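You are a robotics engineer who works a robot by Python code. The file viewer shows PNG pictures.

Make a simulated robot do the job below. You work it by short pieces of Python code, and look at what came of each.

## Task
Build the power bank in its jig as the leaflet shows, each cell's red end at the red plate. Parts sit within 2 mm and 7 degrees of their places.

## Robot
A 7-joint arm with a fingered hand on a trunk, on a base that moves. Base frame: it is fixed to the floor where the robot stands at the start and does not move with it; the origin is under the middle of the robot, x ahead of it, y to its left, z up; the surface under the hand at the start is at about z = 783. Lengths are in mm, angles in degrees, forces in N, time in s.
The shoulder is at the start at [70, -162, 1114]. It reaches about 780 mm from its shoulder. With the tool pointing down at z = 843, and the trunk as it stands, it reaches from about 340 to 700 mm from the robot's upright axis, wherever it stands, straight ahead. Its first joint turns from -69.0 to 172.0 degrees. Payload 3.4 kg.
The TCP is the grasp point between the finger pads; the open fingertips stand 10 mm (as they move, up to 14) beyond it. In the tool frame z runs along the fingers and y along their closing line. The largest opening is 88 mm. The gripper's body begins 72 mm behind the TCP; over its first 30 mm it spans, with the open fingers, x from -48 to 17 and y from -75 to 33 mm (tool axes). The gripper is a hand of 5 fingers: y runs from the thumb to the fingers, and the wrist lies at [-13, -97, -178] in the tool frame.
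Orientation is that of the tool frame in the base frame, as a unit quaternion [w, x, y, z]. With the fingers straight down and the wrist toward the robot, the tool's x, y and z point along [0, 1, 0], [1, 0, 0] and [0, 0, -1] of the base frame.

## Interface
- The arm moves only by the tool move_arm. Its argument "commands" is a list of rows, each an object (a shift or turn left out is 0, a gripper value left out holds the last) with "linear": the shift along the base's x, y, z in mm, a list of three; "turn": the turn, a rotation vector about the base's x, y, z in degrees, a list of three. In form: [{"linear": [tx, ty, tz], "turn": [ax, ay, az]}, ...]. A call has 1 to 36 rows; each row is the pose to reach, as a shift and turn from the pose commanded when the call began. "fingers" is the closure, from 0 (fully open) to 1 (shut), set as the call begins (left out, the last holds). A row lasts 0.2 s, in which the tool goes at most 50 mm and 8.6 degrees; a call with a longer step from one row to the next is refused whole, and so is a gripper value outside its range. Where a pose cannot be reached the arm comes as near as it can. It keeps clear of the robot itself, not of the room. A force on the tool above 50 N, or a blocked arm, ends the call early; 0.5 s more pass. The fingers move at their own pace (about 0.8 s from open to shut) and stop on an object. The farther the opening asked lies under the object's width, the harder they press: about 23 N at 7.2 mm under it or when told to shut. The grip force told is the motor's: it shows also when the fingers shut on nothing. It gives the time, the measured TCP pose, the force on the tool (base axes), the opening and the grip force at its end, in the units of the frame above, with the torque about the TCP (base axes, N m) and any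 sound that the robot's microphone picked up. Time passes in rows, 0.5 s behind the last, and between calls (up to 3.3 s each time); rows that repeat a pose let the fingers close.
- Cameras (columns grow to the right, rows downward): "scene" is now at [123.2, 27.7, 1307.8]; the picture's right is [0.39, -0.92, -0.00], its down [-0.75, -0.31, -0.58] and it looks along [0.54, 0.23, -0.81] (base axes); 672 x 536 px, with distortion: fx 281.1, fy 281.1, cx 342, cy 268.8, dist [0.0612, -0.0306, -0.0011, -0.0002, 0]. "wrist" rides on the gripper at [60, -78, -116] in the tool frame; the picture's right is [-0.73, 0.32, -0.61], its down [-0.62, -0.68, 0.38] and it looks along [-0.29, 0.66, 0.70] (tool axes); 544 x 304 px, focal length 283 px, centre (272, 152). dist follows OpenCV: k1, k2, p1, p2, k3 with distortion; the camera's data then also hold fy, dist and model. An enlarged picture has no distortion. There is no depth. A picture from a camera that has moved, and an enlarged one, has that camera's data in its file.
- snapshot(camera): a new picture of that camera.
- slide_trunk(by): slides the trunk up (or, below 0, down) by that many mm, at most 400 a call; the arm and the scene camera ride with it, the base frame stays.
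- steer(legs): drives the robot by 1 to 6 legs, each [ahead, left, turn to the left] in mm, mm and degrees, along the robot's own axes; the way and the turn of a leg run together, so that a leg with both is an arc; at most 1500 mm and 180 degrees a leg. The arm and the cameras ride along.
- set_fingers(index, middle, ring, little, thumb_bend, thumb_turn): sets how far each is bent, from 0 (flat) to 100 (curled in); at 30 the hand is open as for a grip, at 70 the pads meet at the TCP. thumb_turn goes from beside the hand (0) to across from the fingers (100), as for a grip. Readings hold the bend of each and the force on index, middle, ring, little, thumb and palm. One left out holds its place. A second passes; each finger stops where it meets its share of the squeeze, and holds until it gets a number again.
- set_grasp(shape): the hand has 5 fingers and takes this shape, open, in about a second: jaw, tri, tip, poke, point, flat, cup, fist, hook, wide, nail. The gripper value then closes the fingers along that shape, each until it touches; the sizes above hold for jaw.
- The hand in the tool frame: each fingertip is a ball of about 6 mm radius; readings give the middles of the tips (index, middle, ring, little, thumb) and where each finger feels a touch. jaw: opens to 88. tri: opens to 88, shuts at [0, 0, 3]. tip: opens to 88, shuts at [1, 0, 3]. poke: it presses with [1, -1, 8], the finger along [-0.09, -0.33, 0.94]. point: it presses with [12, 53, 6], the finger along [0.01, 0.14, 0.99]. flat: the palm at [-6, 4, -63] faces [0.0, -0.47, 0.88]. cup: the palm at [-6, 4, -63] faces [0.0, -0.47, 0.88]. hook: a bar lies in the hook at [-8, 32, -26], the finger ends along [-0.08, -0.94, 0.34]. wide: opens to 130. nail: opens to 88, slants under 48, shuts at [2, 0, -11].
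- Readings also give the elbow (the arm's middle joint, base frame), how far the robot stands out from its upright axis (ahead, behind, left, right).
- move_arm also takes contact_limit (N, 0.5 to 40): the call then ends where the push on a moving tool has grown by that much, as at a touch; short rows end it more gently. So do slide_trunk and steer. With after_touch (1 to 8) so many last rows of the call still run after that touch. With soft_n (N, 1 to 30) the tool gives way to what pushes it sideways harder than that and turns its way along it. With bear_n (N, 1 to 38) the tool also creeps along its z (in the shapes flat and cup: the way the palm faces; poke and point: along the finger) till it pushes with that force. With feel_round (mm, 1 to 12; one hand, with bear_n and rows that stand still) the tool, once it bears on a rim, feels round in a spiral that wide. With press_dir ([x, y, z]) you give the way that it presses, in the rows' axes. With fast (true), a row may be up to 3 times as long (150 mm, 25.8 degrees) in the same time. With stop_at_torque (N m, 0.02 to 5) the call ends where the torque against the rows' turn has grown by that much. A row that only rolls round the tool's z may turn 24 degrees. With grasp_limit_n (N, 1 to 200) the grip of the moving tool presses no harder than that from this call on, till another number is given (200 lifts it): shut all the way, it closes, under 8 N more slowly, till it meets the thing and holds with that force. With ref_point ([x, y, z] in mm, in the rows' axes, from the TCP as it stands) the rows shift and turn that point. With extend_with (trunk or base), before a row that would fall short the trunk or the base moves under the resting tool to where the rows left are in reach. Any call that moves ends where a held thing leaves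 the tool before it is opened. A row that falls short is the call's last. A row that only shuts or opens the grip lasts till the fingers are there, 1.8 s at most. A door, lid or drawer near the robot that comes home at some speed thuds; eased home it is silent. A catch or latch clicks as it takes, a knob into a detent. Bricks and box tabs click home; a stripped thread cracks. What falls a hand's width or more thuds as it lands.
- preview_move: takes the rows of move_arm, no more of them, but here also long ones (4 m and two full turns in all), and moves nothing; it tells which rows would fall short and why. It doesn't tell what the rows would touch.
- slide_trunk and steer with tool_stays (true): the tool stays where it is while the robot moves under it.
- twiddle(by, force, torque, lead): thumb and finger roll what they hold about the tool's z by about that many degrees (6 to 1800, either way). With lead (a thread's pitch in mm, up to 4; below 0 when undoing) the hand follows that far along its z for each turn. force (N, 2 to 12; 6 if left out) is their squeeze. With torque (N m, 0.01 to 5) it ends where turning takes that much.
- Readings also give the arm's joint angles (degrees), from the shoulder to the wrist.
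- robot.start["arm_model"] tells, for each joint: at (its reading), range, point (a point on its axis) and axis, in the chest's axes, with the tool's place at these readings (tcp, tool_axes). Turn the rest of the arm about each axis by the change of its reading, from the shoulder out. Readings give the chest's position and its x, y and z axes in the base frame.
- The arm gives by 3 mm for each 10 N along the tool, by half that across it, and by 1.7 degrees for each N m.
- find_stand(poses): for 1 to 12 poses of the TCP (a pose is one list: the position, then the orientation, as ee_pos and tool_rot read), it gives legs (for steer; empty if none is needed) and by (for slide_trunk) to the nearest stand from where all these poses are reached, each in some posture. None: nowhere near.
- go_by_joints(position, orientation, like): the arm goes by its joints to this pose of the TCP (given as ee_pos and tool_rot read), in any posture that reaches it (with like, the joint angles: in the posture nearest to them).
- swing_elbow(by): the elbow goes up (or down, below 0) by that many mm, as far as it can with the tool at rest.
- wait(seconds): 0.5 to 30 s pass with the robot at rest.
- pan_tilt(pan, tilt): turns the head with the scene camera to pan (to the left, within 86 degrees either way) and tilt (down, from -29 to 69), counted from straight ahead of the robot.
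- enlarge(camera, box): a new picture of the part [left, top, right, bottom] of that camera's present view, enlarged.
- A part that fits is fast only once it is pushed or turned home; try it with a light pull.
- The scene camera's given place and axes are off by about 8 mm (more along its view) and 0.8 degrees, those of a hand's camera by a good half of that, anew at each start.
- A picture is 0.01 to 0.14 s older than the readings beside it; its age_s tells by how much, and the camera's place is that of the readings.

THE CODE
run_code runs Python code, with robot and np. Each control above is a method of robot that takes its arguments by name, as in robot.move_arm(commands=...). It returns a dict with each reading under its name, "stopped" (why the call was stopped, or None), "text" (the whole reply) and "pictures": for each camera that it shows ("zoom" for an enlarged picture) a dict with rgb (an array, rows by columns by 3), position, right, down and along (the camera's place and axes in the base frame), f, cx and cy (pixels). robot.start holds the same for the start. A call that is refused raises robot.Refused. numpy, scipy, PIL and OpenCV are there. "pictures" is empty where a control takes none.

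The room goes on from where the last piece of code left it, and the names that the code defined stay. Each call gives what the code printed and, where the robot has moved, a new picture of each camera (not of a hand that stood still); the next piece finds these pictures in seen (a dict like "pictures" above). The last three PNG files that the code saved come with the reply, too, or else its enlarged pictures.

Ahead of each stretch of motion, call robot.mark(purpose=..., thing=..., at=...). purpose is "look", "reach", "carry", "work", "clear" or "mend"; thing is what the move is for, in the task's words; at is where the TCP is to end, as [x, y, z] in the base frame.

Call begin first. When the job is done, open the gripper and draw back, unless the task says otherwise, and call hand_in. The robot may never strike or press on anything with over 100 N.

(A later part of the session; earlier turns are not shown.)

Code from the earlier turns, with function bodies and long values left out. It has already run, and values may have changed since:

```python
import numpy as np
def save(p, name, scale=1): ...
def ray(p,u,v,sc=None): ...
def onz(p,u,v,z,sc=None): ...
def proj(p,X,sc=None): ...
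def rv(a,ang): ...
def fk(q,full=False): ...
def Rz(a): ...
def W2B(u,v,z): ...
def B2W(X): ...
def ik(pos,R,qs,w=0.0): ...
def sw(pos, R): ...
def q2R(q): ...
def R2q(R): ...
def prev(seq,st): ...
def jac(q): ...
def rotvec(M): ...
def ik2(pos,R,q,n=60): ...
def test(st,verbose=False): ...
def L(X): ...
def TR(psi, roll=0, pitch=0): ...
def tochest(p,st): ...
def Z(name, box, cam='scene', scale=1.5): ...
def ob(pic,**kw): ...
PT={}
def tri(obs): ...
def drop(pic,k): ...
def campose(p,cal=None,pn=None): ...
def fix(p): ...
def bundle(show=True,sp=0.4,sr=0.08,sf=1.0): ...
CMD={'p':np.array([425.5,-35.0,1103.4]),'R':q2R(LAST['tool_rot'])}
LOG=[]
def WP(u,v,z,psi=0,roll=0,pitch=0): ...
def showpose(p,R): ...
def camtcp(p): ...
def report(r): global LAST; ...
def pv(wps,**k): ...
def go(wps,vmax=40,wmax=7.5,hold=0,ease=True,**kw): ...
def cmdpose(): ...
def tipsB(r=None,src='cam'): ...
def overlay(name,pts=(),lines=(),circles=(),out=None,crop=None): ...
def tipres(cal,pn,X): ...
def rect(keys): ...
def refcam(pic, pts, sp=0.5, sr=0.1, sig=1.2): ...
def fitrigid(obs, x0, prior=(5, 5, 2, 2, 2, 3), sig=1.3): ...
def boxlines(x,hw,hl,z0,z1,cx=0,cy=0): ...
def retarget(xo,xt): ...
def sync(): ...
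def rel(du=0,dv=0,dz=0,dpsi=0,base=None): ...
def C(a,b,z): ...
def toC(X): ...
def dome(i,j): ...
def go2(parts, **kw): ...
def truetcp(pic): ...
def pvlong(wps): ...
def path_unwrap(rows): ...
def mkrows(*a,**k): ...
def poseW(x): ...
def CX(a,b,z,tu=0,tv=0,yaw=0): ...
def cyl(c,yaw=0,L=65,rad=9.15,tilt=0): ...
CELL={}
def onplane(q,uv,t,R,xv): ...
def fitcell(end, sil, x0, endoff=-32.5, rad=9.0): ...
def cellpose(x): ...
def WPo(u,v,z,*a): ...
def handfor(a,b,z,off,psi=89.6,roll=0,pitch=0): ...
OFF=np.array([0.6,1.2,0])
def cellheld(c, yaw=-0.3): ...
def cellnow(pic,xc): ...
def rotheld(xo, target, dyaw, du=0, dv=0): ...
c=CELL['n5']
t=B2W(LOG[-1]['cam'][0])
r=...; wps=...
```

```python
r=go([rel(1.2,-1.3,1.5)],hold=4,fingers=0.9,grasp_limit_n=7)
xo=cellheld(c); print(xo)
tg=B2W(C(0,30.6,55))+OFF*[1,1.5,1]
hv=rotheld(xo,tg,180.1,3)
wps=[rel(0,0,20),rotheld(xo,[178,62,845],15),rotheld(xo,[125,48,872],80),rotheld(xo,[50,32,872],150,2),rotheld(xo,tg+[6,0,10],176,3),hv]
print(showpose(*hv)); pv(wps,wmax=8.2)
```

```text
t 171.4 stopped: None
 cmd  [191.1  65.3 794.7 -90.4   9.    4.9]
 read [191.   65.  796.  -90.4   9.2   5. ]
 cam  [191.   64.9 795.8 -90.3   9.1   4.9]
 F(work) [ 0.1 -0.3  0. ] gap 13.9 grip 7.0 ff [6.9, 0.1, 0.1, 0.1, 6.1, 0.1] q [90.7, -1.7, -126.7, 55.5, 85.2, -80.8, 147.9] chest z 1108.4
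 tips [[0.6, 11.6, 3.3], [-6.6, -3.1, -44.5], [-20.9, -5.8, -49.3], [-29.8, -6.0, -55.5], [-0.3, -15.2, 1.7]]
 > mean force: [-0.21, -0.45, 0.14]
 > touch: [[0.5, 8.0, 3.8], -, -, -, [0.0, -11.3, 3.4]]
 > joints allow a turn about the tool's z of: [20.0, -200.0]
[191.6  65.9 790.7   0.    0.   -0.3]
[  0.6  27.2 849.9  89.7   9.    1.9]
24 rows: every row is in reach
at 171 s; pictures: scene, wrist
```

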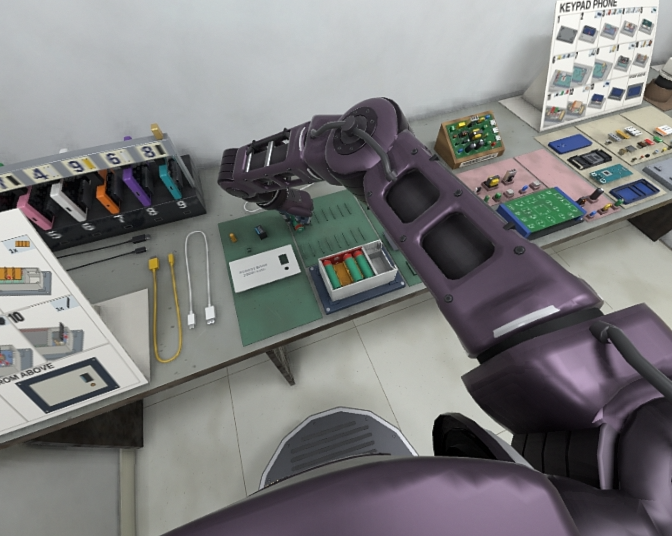

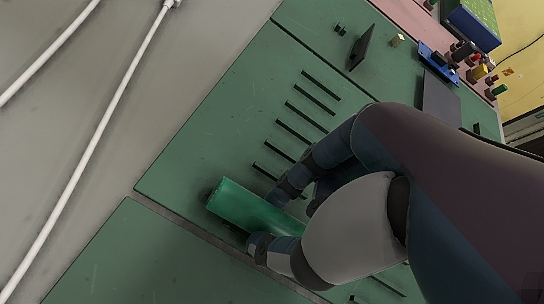

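```python
robot.mark(purpose='carry',thing='cell',at=[float(x) for x in hv[0]-np.array([0,0,10])])
r=go(wps,wmax=8.2)
Z('w65a',[140,95,340,290],cam='wrist',scale=2.2)
Z('s65a',[300,225,405,315],scale=1.9)
xe=CX(0,30.6,55)
overlay('w65a',pts=[PT[k] for k in ['CNL','CFL','CFR','CNR','sNL']],lines=cyl(xe[:3],-0.4))
overlay('s65a',pts=[PT[k] for k in ['CNL','CFL','CFR','CNR','sNL','sFL','sNR']],lines=cyl(xe[:3],-0.4))
```

```text
t 176.6 stopped: None
 cmd  [  0.6  27.2 849.9  89.7   9.    1.9]
 read [  0.5  25.  849.1  89.7   9.7   1.7]
 cam  [  1.2  25.2 849.   89.7   9.7   1.6]
 F(work) [-0.2 -0.4 -0.5] gap 14.4 grip 7.5 ff [6.3, 0.0, 0.0, 0.0, 6.3, 0.0] q [91.6, 48.4, -108.1, 102.9, 122.7, -55.8, -53.7] chest z 1105.9
 tips [[0.6, 11.6, 3.3], [-7.1, -2.4, -49.3], [-21.2, -4.6, -55.6], [-31.6, -4.0, -59.5], [-0.3, -15.2, 1.7]]
 > touch: [[1.2, 7.7, 2.6], -, -, -, [0.0, -10.1, 2.0]]
 > joints allow a turn about the tool's z of: [200.0, -60.0]
at 177 s; pictures: scene, wrist, w65a.png, s65a.png
```

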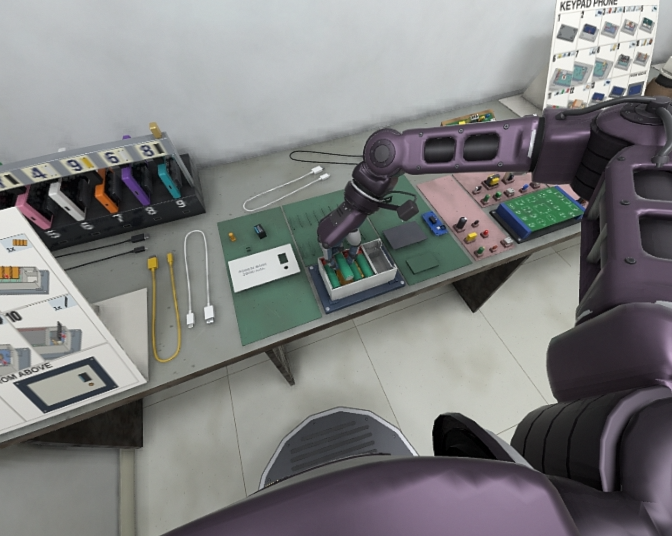

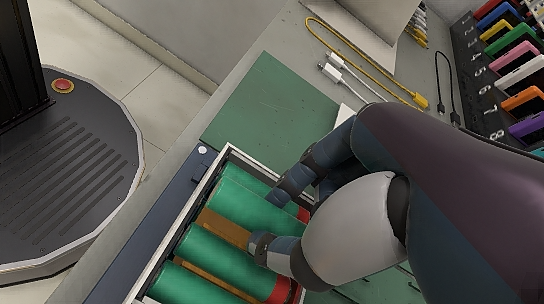

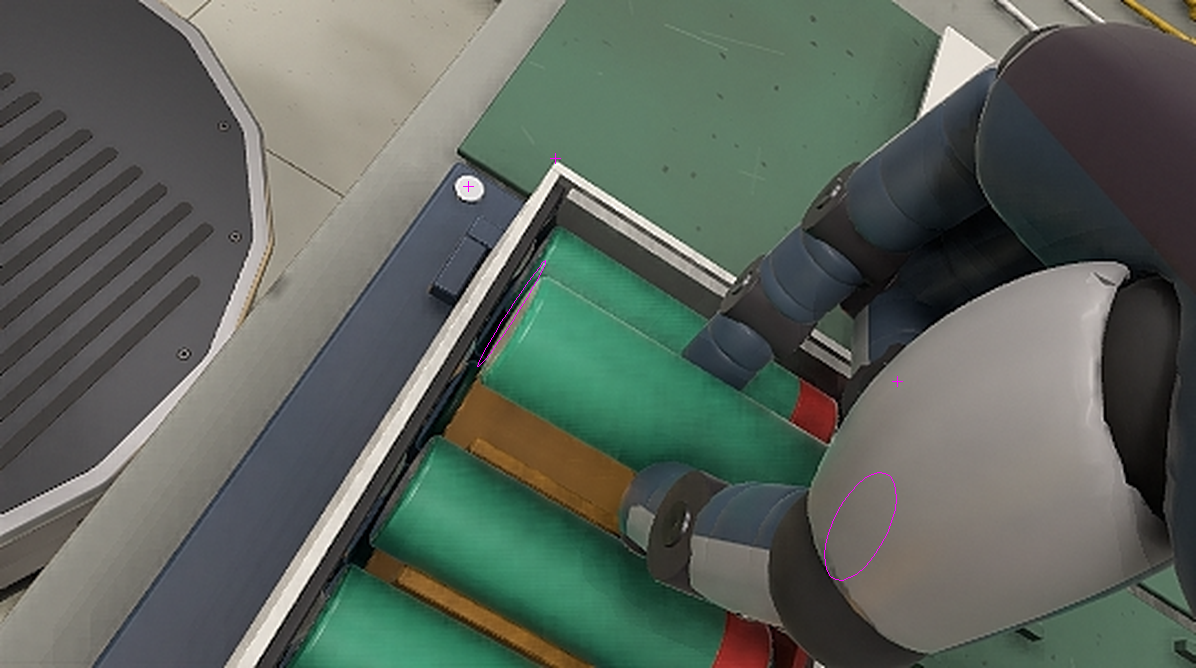

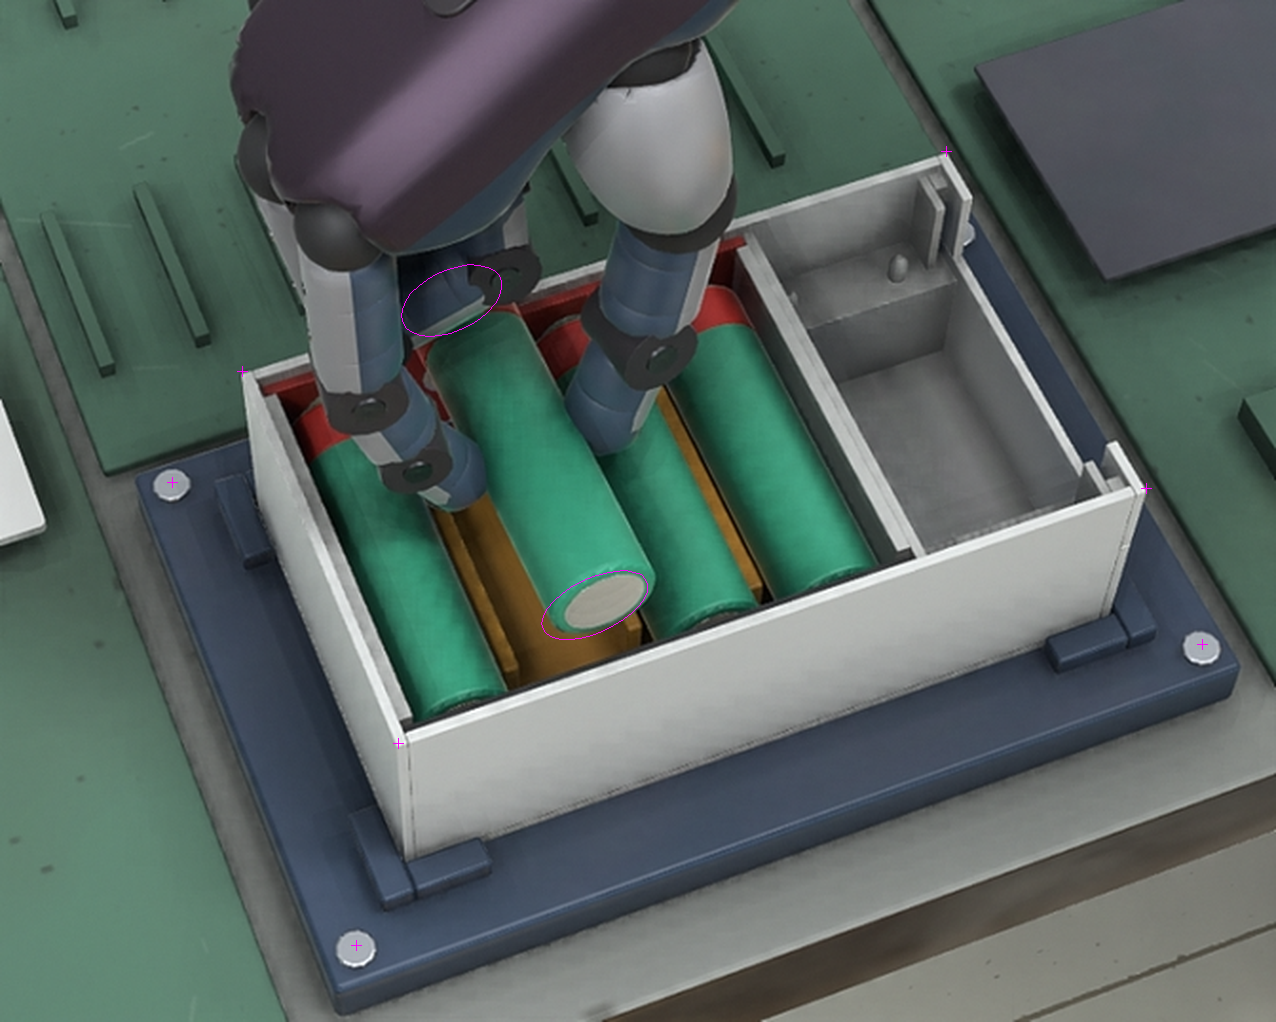

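```python
refcam('s65a',{'sFL':(171,485),'sNL':(355,948),'sNR':(1201,648),'CFL':(242,372),'CFR':(945,153)})
refcam('w65a',{'sNL':(469,188),'CNL':(557,160)})
xc=fitcell([('s65a',(605,601)),('w65a',(512,326))],[('s65a',(430,375)),('s65a',(540,590)),('s65a',(530,328)),('s65a',(645,555)),('w65a',(555,280)),('w65a',(815,437)),('w65a',(492,387)),('w65a',(630,465))],[0,30.6,55,0,0])
d=np.array([-0.2,30.6,45.3])-xc[:3]; print(d)
if abs(d[0])<2.5 and abs(d[1])<2.5:
    r=go([rel(d[0],d[1],-2),rel(d[0],d[1],d[2])],contact_limit=3)
    print(cellnow('w65a',xc))
    Z('s66a',[300,225,405,315],scale=1.9)
    overlay('s66a',lines=cyl(CX(0,30.6,45.3)[:3],-0.4))
```

```text
refcam ('scene', 99) [ 0.07 -0.11 -0.09 -0.05 -0.01  0.03] before [ 1.3 -2.9  1.9 -3.   1.2 -4.   0.7 -1.   1.5 -2. ] after [-0.  -0.7  0.2 -0.5 -0.1 -1.  -0.5  1.3  0.5  0.7]
refcam ('wrist', 99) [-0.2   0.11 -0.04  0.02  0.01  0.01] before [-0.1 -1.2 -1.9 -1.1] after [ 0.7 -0.2 -0.8  0. ]
cell [ 0.51 29.19 55.45  1.24 -0.49] res [ 0.8 -0.4  0.5 -0.6  0.2 -0.   1.1 -1.2  1.  -0.1 -0.4 -0.5 -0.6 -1. ]
[ -0.7   1.4 -10.2]
t 177.4 stopped: None
 cmd  [ -0.2  28.6 839.8  89.7   9.    1.9]
 read [  1.3  27.3 841.3  89.6   9.4   1.8]
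 cam  [  0.1  26.4 840.1  89.7   9.2   1.7]
 F(work) [-0.3 -0.6 -1.1] gap 14.4 grip 7.1 ff [6.4, 0.1, 0.1, 0.1, 6.3, 0.0] q [90.5, 48.2, -108.3, 102.9, 121.6, -54.6, -53.8] chest z 1105.9
 tips [[0.6, 11.6, 3.3], [-7.1, -2.4, -49.3], [-21.2, -4.6, -55.6], [-31.6, -4.0, -59.5], [-0.3, -15.2, 1.7]]
 > touch: [[1.0, 8.0, 2.6], -, -, -, [0.3, -10.0, 2.3]]
 > joints allow a turn about the tool's z of: [200.0, -70.0]
[-0.3 30.3 46.6]
at 177 s; pictures: scene, wrist, s66a.png
```

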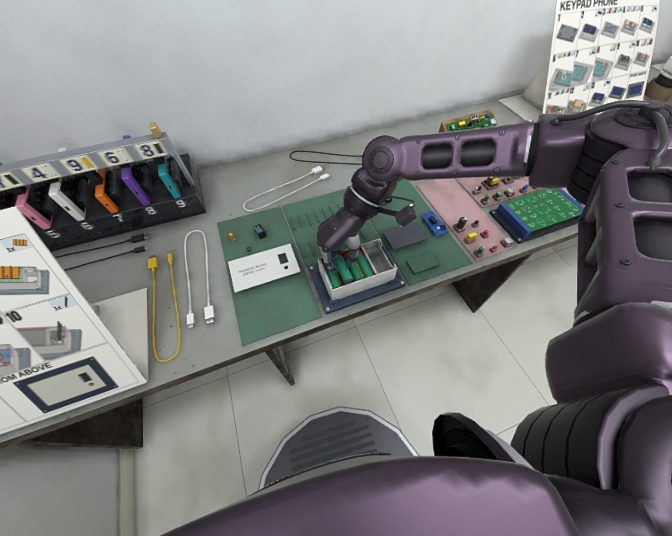

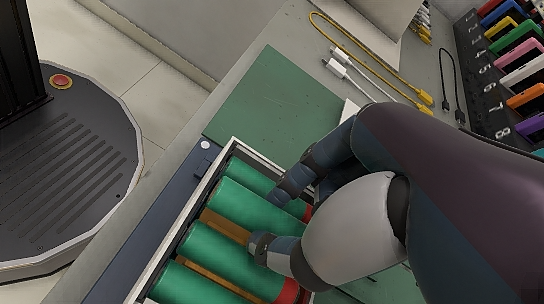

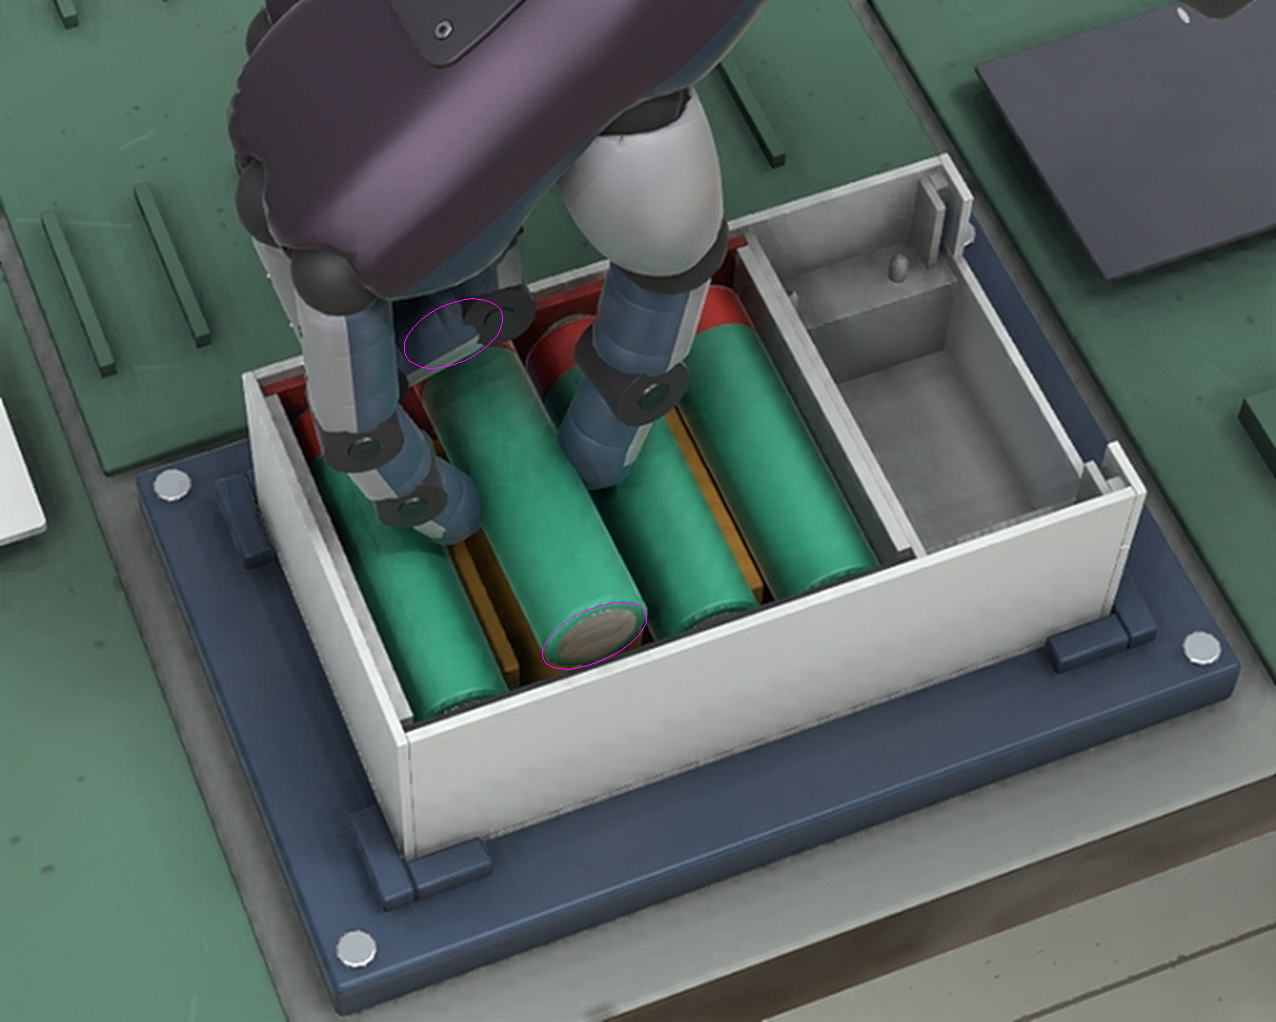

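```python
robot.mark(purpose='clear',thing='cell',at=[float(x) for x in CMD['p']])
r=go([rel(0,0,-0.5)],fingers=0.73)
Z('s67a',[300,225,405,315],scale=1.9)
Z('s67b',[370,195,460,265],scale=2)
Z('s67c',[0,200,160,420],scale=1.5)
```

```text
t 178.7 stopped: None
 cmd  [ -0.2  28.6 839.3  89.7   9.    1.9]
 read [  1.1  27.2 841.7  89.6   9.3   1.7]
 cam  [ -0.1  26.4 840.6  89.7   9.2   1.7]
 F(work) [-0.7 -1.6  0.7] gap 23.6 grip 0.1 ff [1.8, 0.0, 0.0, 0.0, 0.0, 0.0] q [90.5, 48.2, -108.3, 102.9, 121.6, -54.6, -53.8] chest z 1105.9
 tips [[0.1, 16.4, 2.1], [-6.1, -4.8, -45.8], [-20.3, -5.2, -52.3], [-30.5, -4.4, -57.8], [-0.2, -17.9, 2.6]]
 > touch: [[3.0, 18.1, 10.0], -, -, -, -]
 > joints allow a turn about the tool's z of: [200.0, -60.0]
at 179 s; pictures: scene, wrist, s67a.png, s67b.png, s67c.png
```

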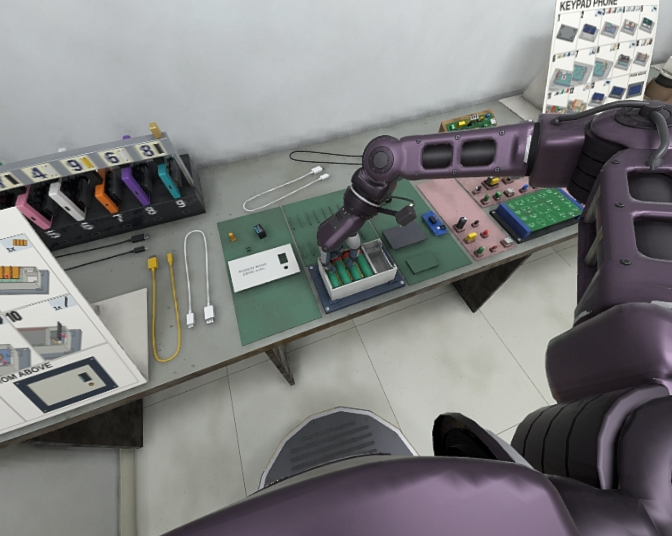

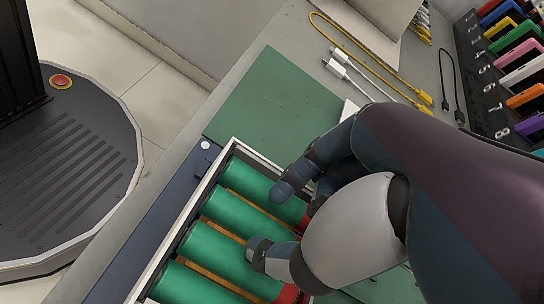

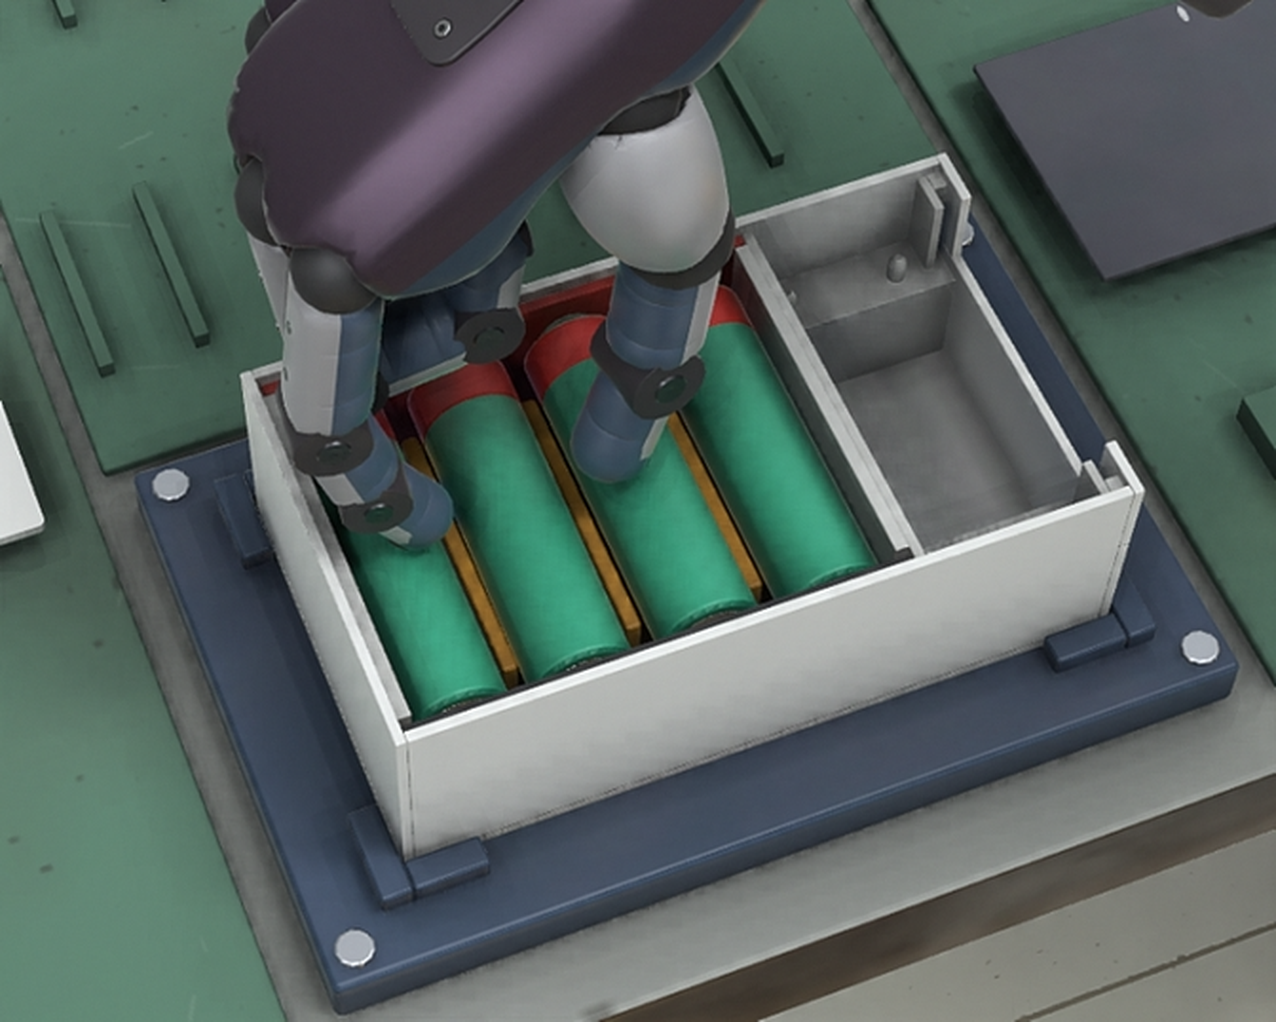

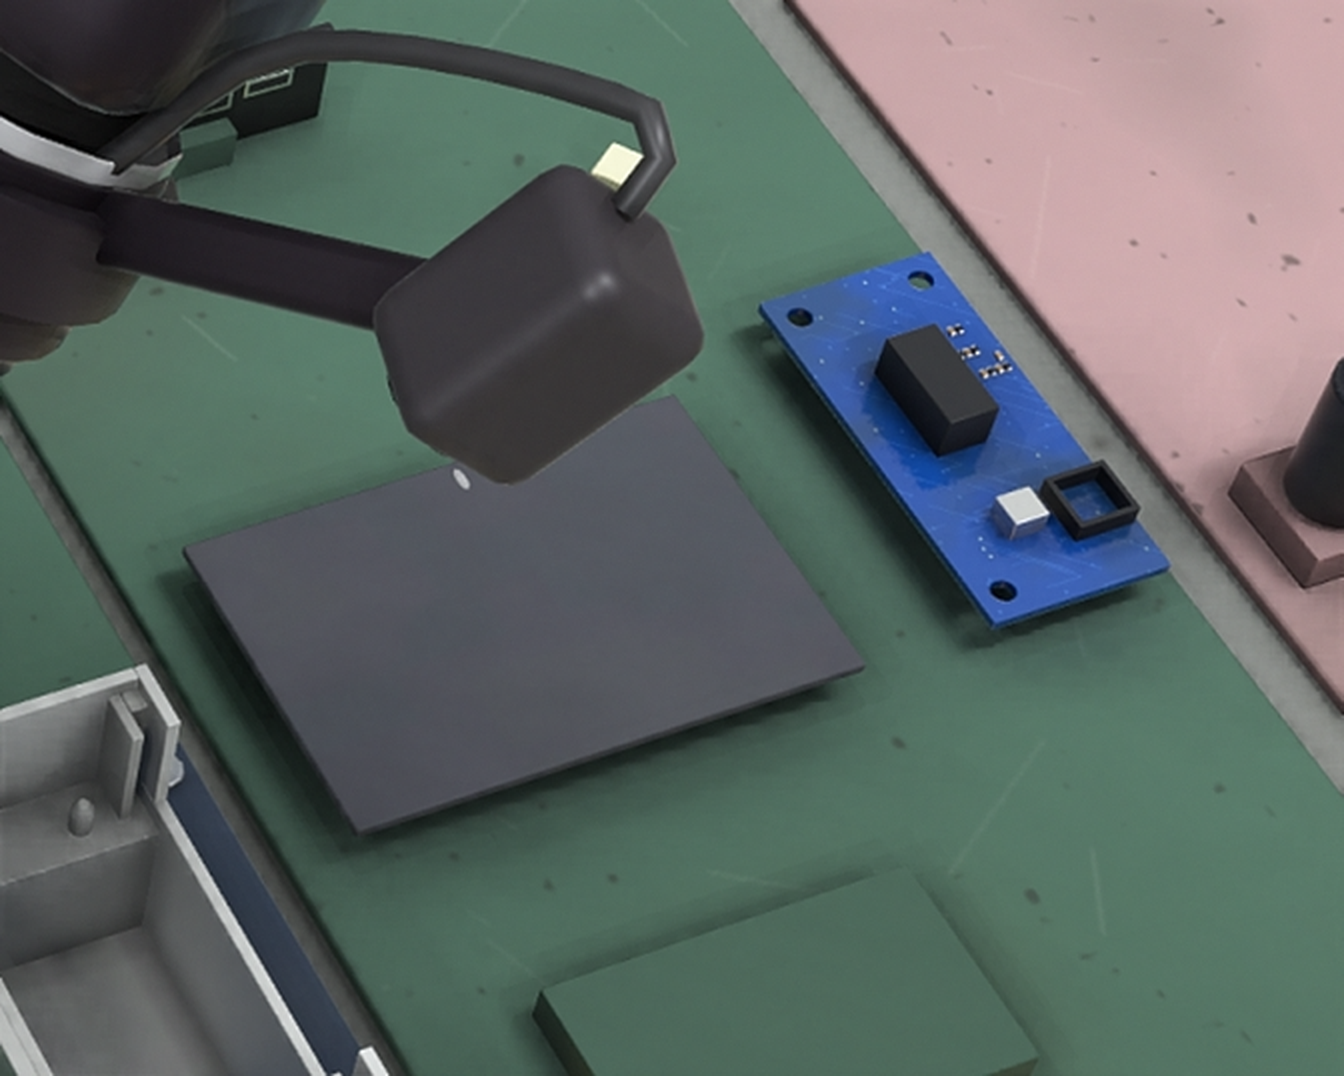

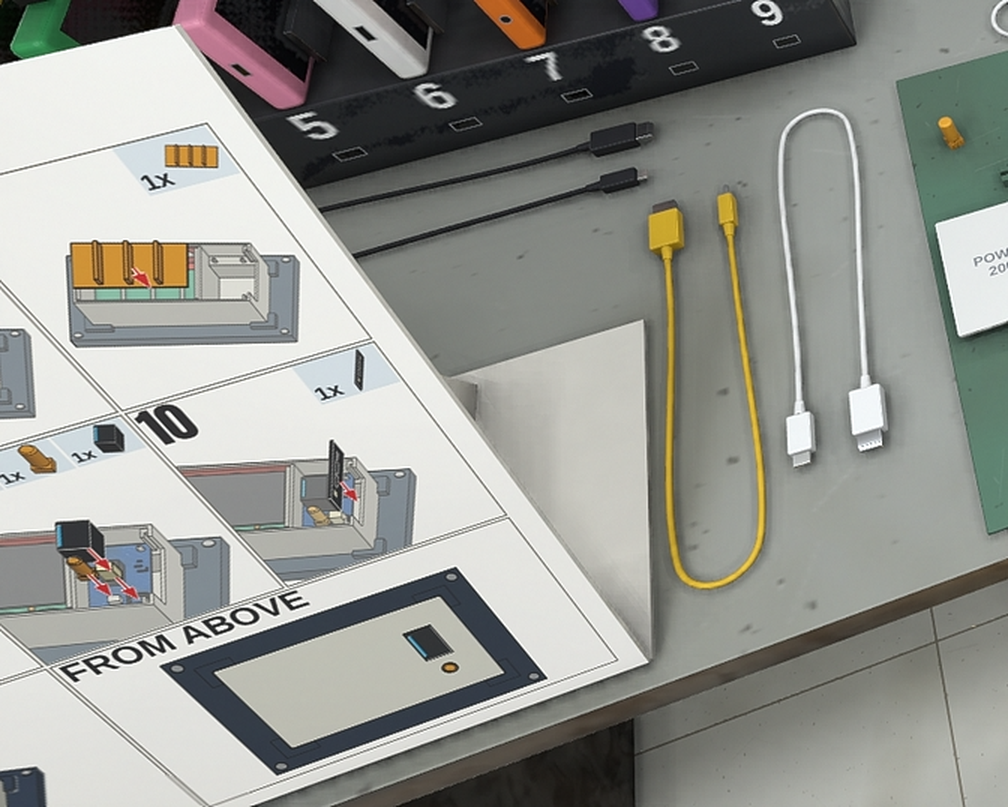

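```python
pc=B2W(np.mean([PT[k] for k in ['padFL','padFR','padNL','padNR']],0)); print(pc)
robot.mark(purpose='reach',thing='pad',at=[float(x) for x in W2B(pc[0],pc[1],794)])
wps=[rel(0,0,20),WPo(20,-40,872,58,5,1),WPo(50,-125,858,15,1,0),WPo(pc[0],pc[1],826,-0.3,0,0)]
r=go(wps,wmax=8)
r=robot.set_grasp(shape='tri'); report(r)
r=go([WPo(pc[0],pc[1],810,-0.3,0,0)],fingers=0.2,hold=2)
Z('w68a',[90,40,400,304],cam='wrist',scale=1.7)
overlay('w68a',pts=[PT[k] for k in ['padFL','padFR','padNL','padNR']])
Z('s68a',[300,225,405,315],scale=1.9)
```

```text
[  57.8 -150.7  790.8]
t 182.2 stopped: None
 cmd  [  58.4 -149.5  826.    -0.3    0.     0. ]
 read [  58.7 -150.7  826.7   -0.3    0.3   -0. ]
 cam  [  59.6 -152.3  826.9   -0.3    0.2   -0.2]
 F(work) [ 0.7  0.2 -0.3] gap 24.1 grip 0.0 ff [0.1, 0.0, 0.0, 0.0, 0.0, 0.0] q [93.9, 69.4, -117.0, 112.9, 48.1, -42.8, 58.8] chest z 1112.8
 tips [[-0.4, 18.0, 4.7], [-6.6, -4.5, -39.9], [-21.2, -5.7, -46.9], [-30.4, -6.2, -53.2], [0.2, -19.5, 2.2]]
 > joints allow a turn about the tool's z of: [120.0, -20.0]
t 183.1 stopped: None
 cmd  [  58.4 -149.5  826.    -0.3    0.     0. ]
 read [  58.7 -150.   827.2   -0.3    0.1    0.2]
 cam  [  59.5 -152.8  826.5   -0.2    0.2   -0.1]
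 F(work) [ 0.2  0.1 -0.7] gap 83.4 grip 0.1 ff [0.0, 0.0, 0.0, 0.1, 0.0, 0.0] q [93.9, 69.4, -117.1, 112.8, 48.2, -42.7, 58.7] chest z 1112.8
 tips [[5.3, 48.4, 2.1], [-8.1, 44.0, 3.8], [-21.2, -5.7, -46.9], [-30.4, -6.2, -53.2], [-0.1, -49.5, 2.2]]
t 184.2 stopped: None
 cmd  [  58.4 -149.5  810.    -0.3    0.     0. ]
 read [  57.8 -150.6  810.8   -0.3    0.1    0.2]
 cam  [  58.  -151.7  810.7   -0.2    0.2   -0. ]
 F(work) [-0.1  0.8  0.1] gap 73.3 grip 4.2 ff [0.0, 0.0, 0.0, 0.0, 0.0, 0.0] q [91.0, 68.6, -117.0, 111.7, 45.0, -41.2, 61.0] chest z 1112.8
 tips [[7.6, 40.0, 3.7], [-7.2, 40.1, 3.1], [-21.2, -5.7, -46.9], [-30.4, -6.2, -53.2], [-0.1, -41.6, 3.6]]
 > mean force: [-0.05, 0.02, -0.26]
 > joints allow a turn about the tool's z of: [130.0, -20.0]
at 184 s; pictures: scene, wrist, w68a.png, s68a.png
```

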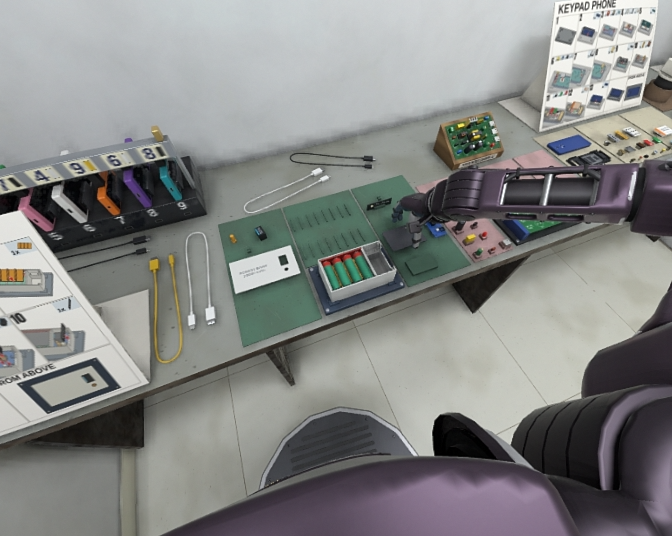

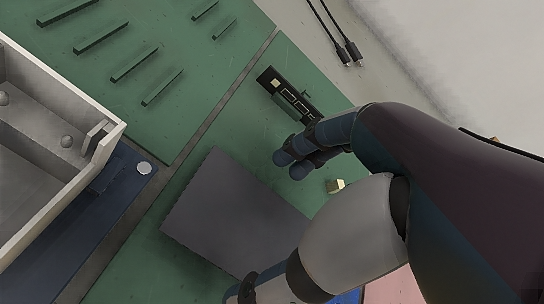

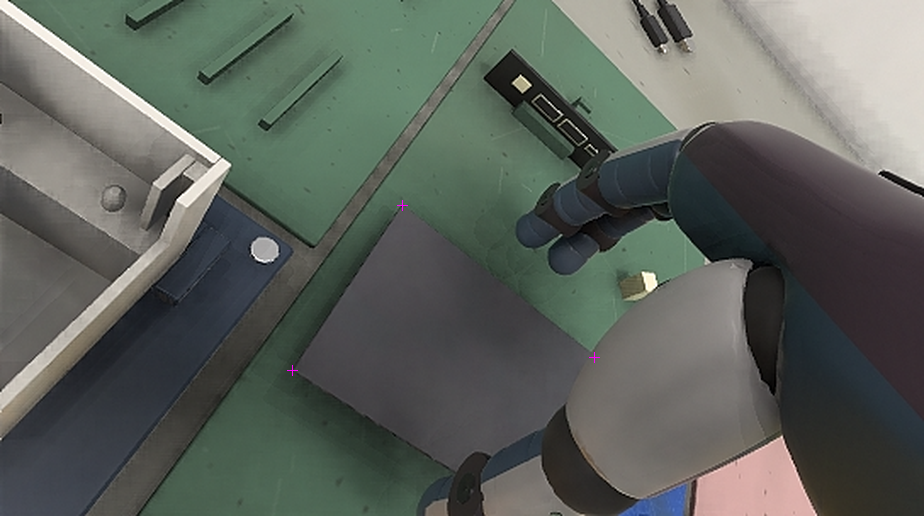

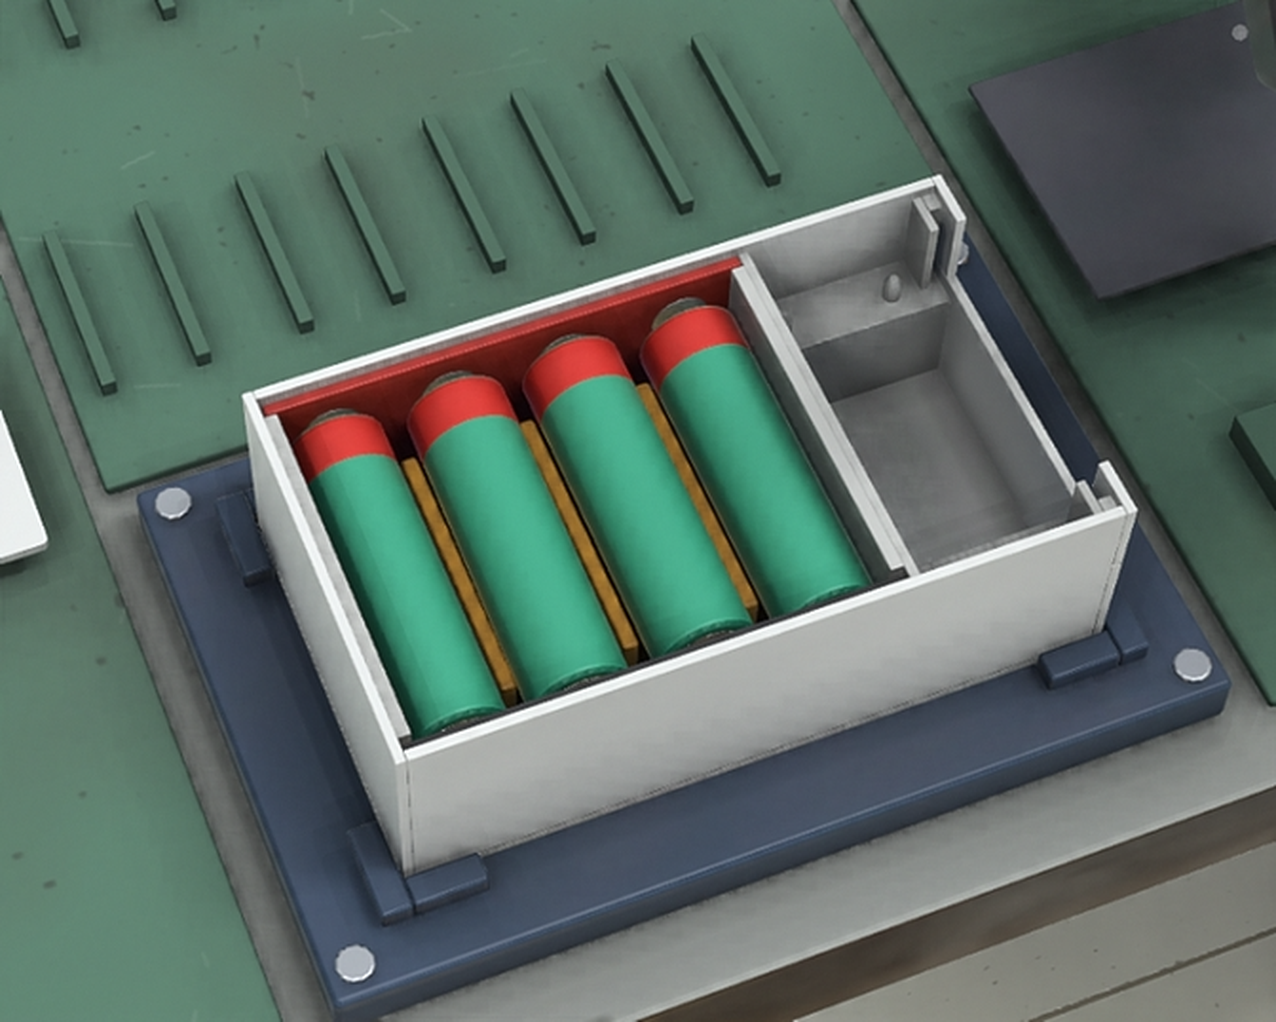

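```python
r=go([rel(0.4,0.6,-16.8)],contact_limit=3)
Z('w69a',[140,95,340,304],cam='wrist',scale=2.0)
Z('s69a',[370,195,460,265],scale=2)
```

```text
t 185.3 stopped: None
 cmd  [  58.8 -148.9  793.2   -0.3    0.     0. ]
 read [  59.9 -148.8  794.4   -0.3    0.2    0.1]
 cam  [  58.7 -151.   793.9   -0.3    0.1   -0.1]
 F(work) [ 0.6  0.1 -0.6] gap 70.5 grip 0.0 ff [0.1, 0.0, 0.0, 0.0, 0.0, 0.0] q [87.9, 67.3, -116.6, 110.0, 41.8, -39.6, 63.5] chest z 1112.8
 tips [[7.4, 41.4, 4.4], [-7.3, 40.7, 3.0], [-21.3, -6.2, -46.2], [-30.0, -6.7, -51.8], [-0.4, -41.6, 2.0]]
 > joints allow a turn about the tool's z of: [130.0, -20.0]
at 185 s; pictures: scene, wrist, w69a.png, s69a.png
```

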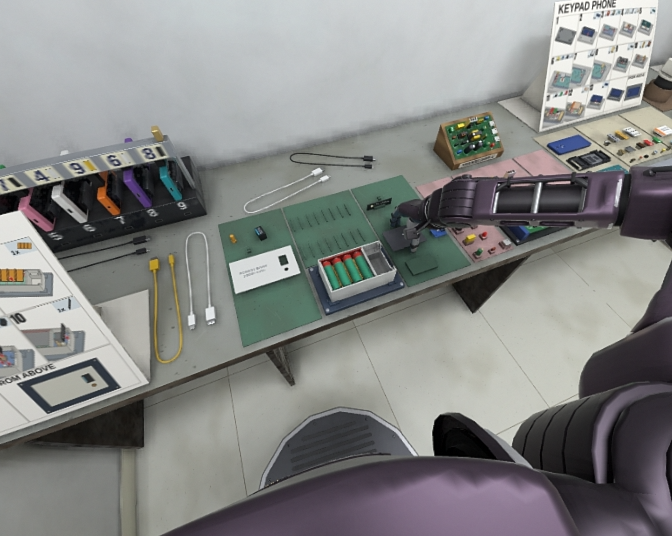

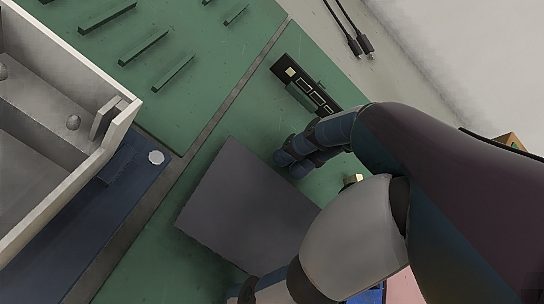

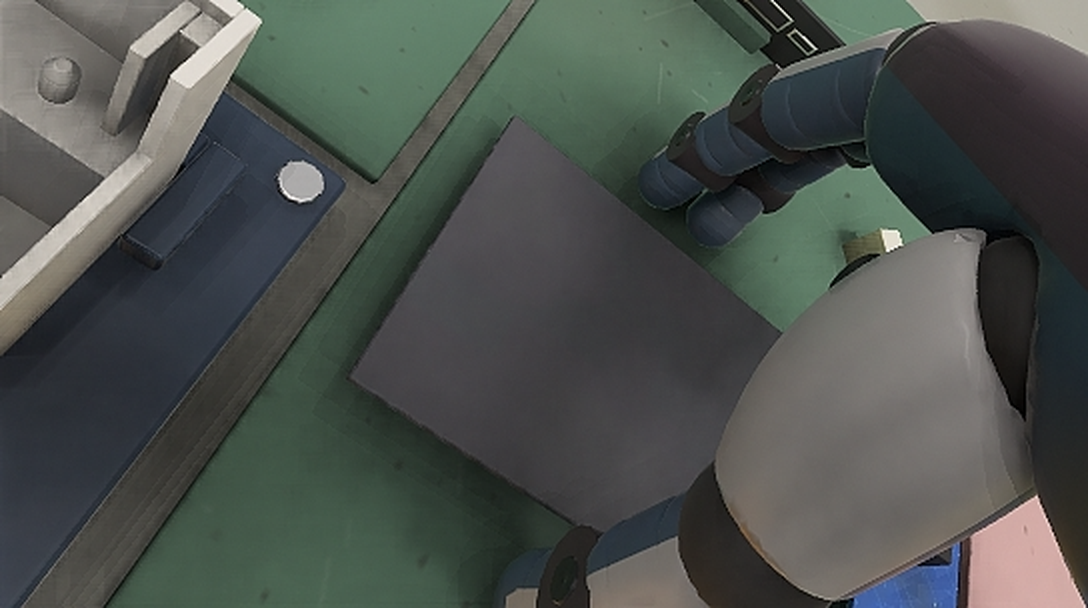

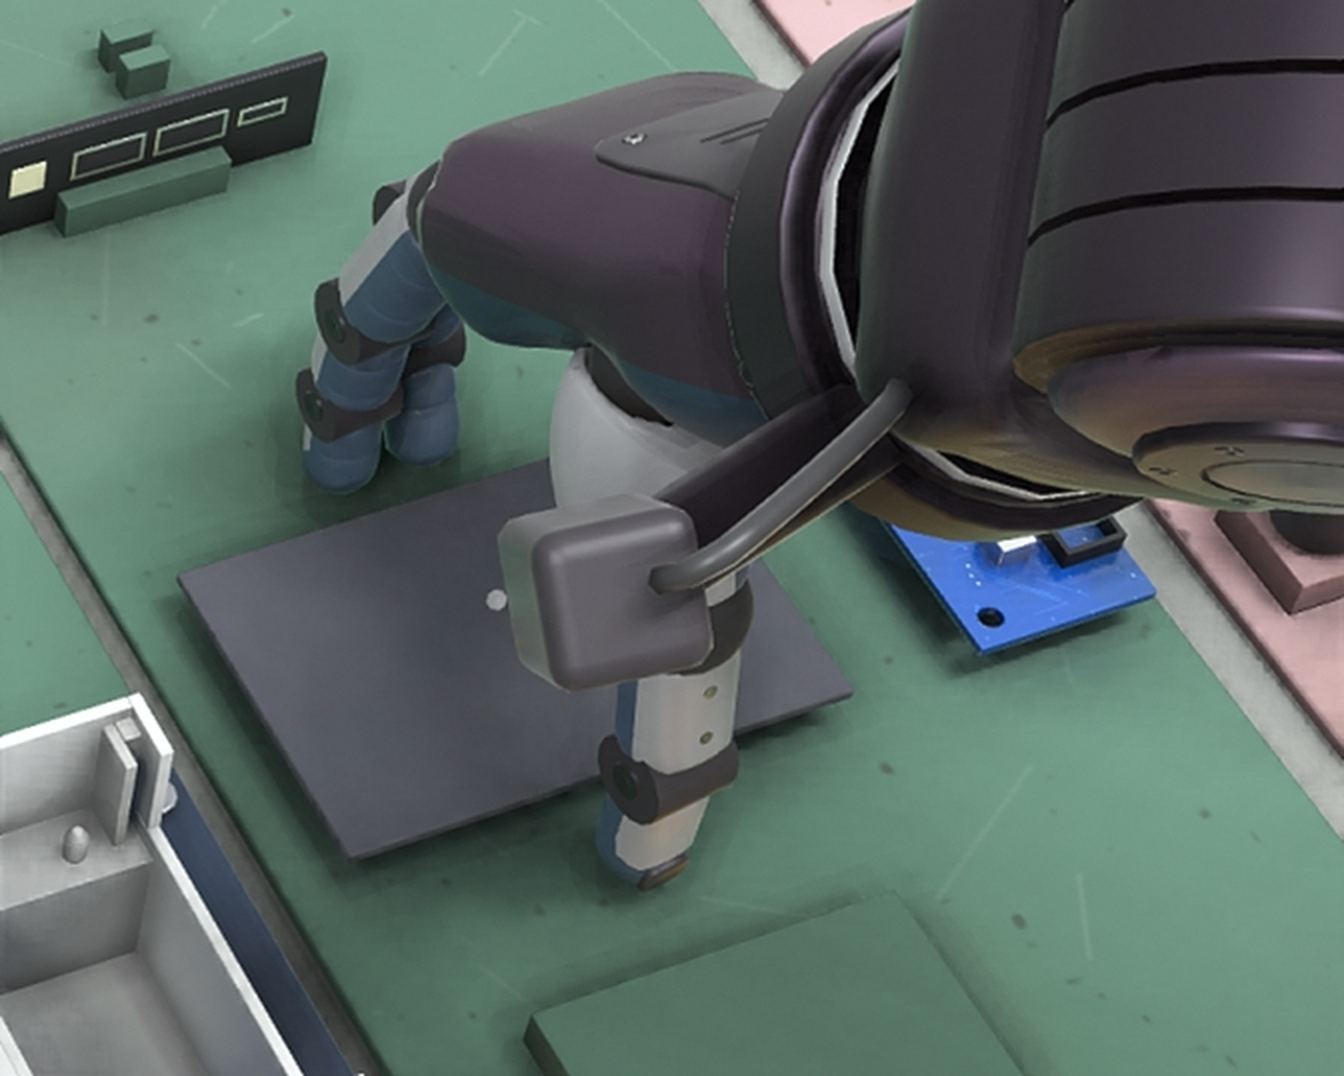

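```python
r=go([rel(-0.4,0,-0.7)],hold=5,fingers=0.46,grasp_limit_n=5)
Z('w70a',[140,95,340,304],cam='wrist',scale=2.0)
overlay('w70a',pts=[PT[k] for k in ['padFL','padFR','padNL','padNR']])
Z('s70a',[370,195,460,265],scale=2)
overlay('s70a',pts=[PT[k] for k in ['padFL','padFR','padNL','padNR']])
```

```text
t 187.5 stopped: None
 cmd  [  58.4 -148.9  792.5   -0.3    0.     0. ]
 read [  58.3 -150.5  793.6   -0.3    0.1    0.2]
 cam  [  57.9 -151.8  792.3   -0.3   -0.     0. ]
 F(work) [-0.5 -0.   0.3] gap 47.0 grip 0.9 ff [1.0, 0.1, 0.0, 0.0, 0.9, 0.0] q [87.8, 67.5, -116.6, 110.1, 41.6, -39.5, 63.5] chest z 1112.8
 tips [[7.0, 31.5, 2.5], [-7.3, 27.1, 3.0], [-21.2, -5.1, -48.4], [-31.4, -6.1, -54.0], [0.9, -30.8, 2.4]]
 > mean force: [-0.04, -0.11, -0.03]
 > touch: [[9.0, 31.0, -8.3], -, -, -, [-0.5, -25.7, 0.8]]
 > joints allow a turn about the tool's z of: [130.0, -20.0]
at 188 s; pictures: scene, wrist, w70a.png, s70a.png
```

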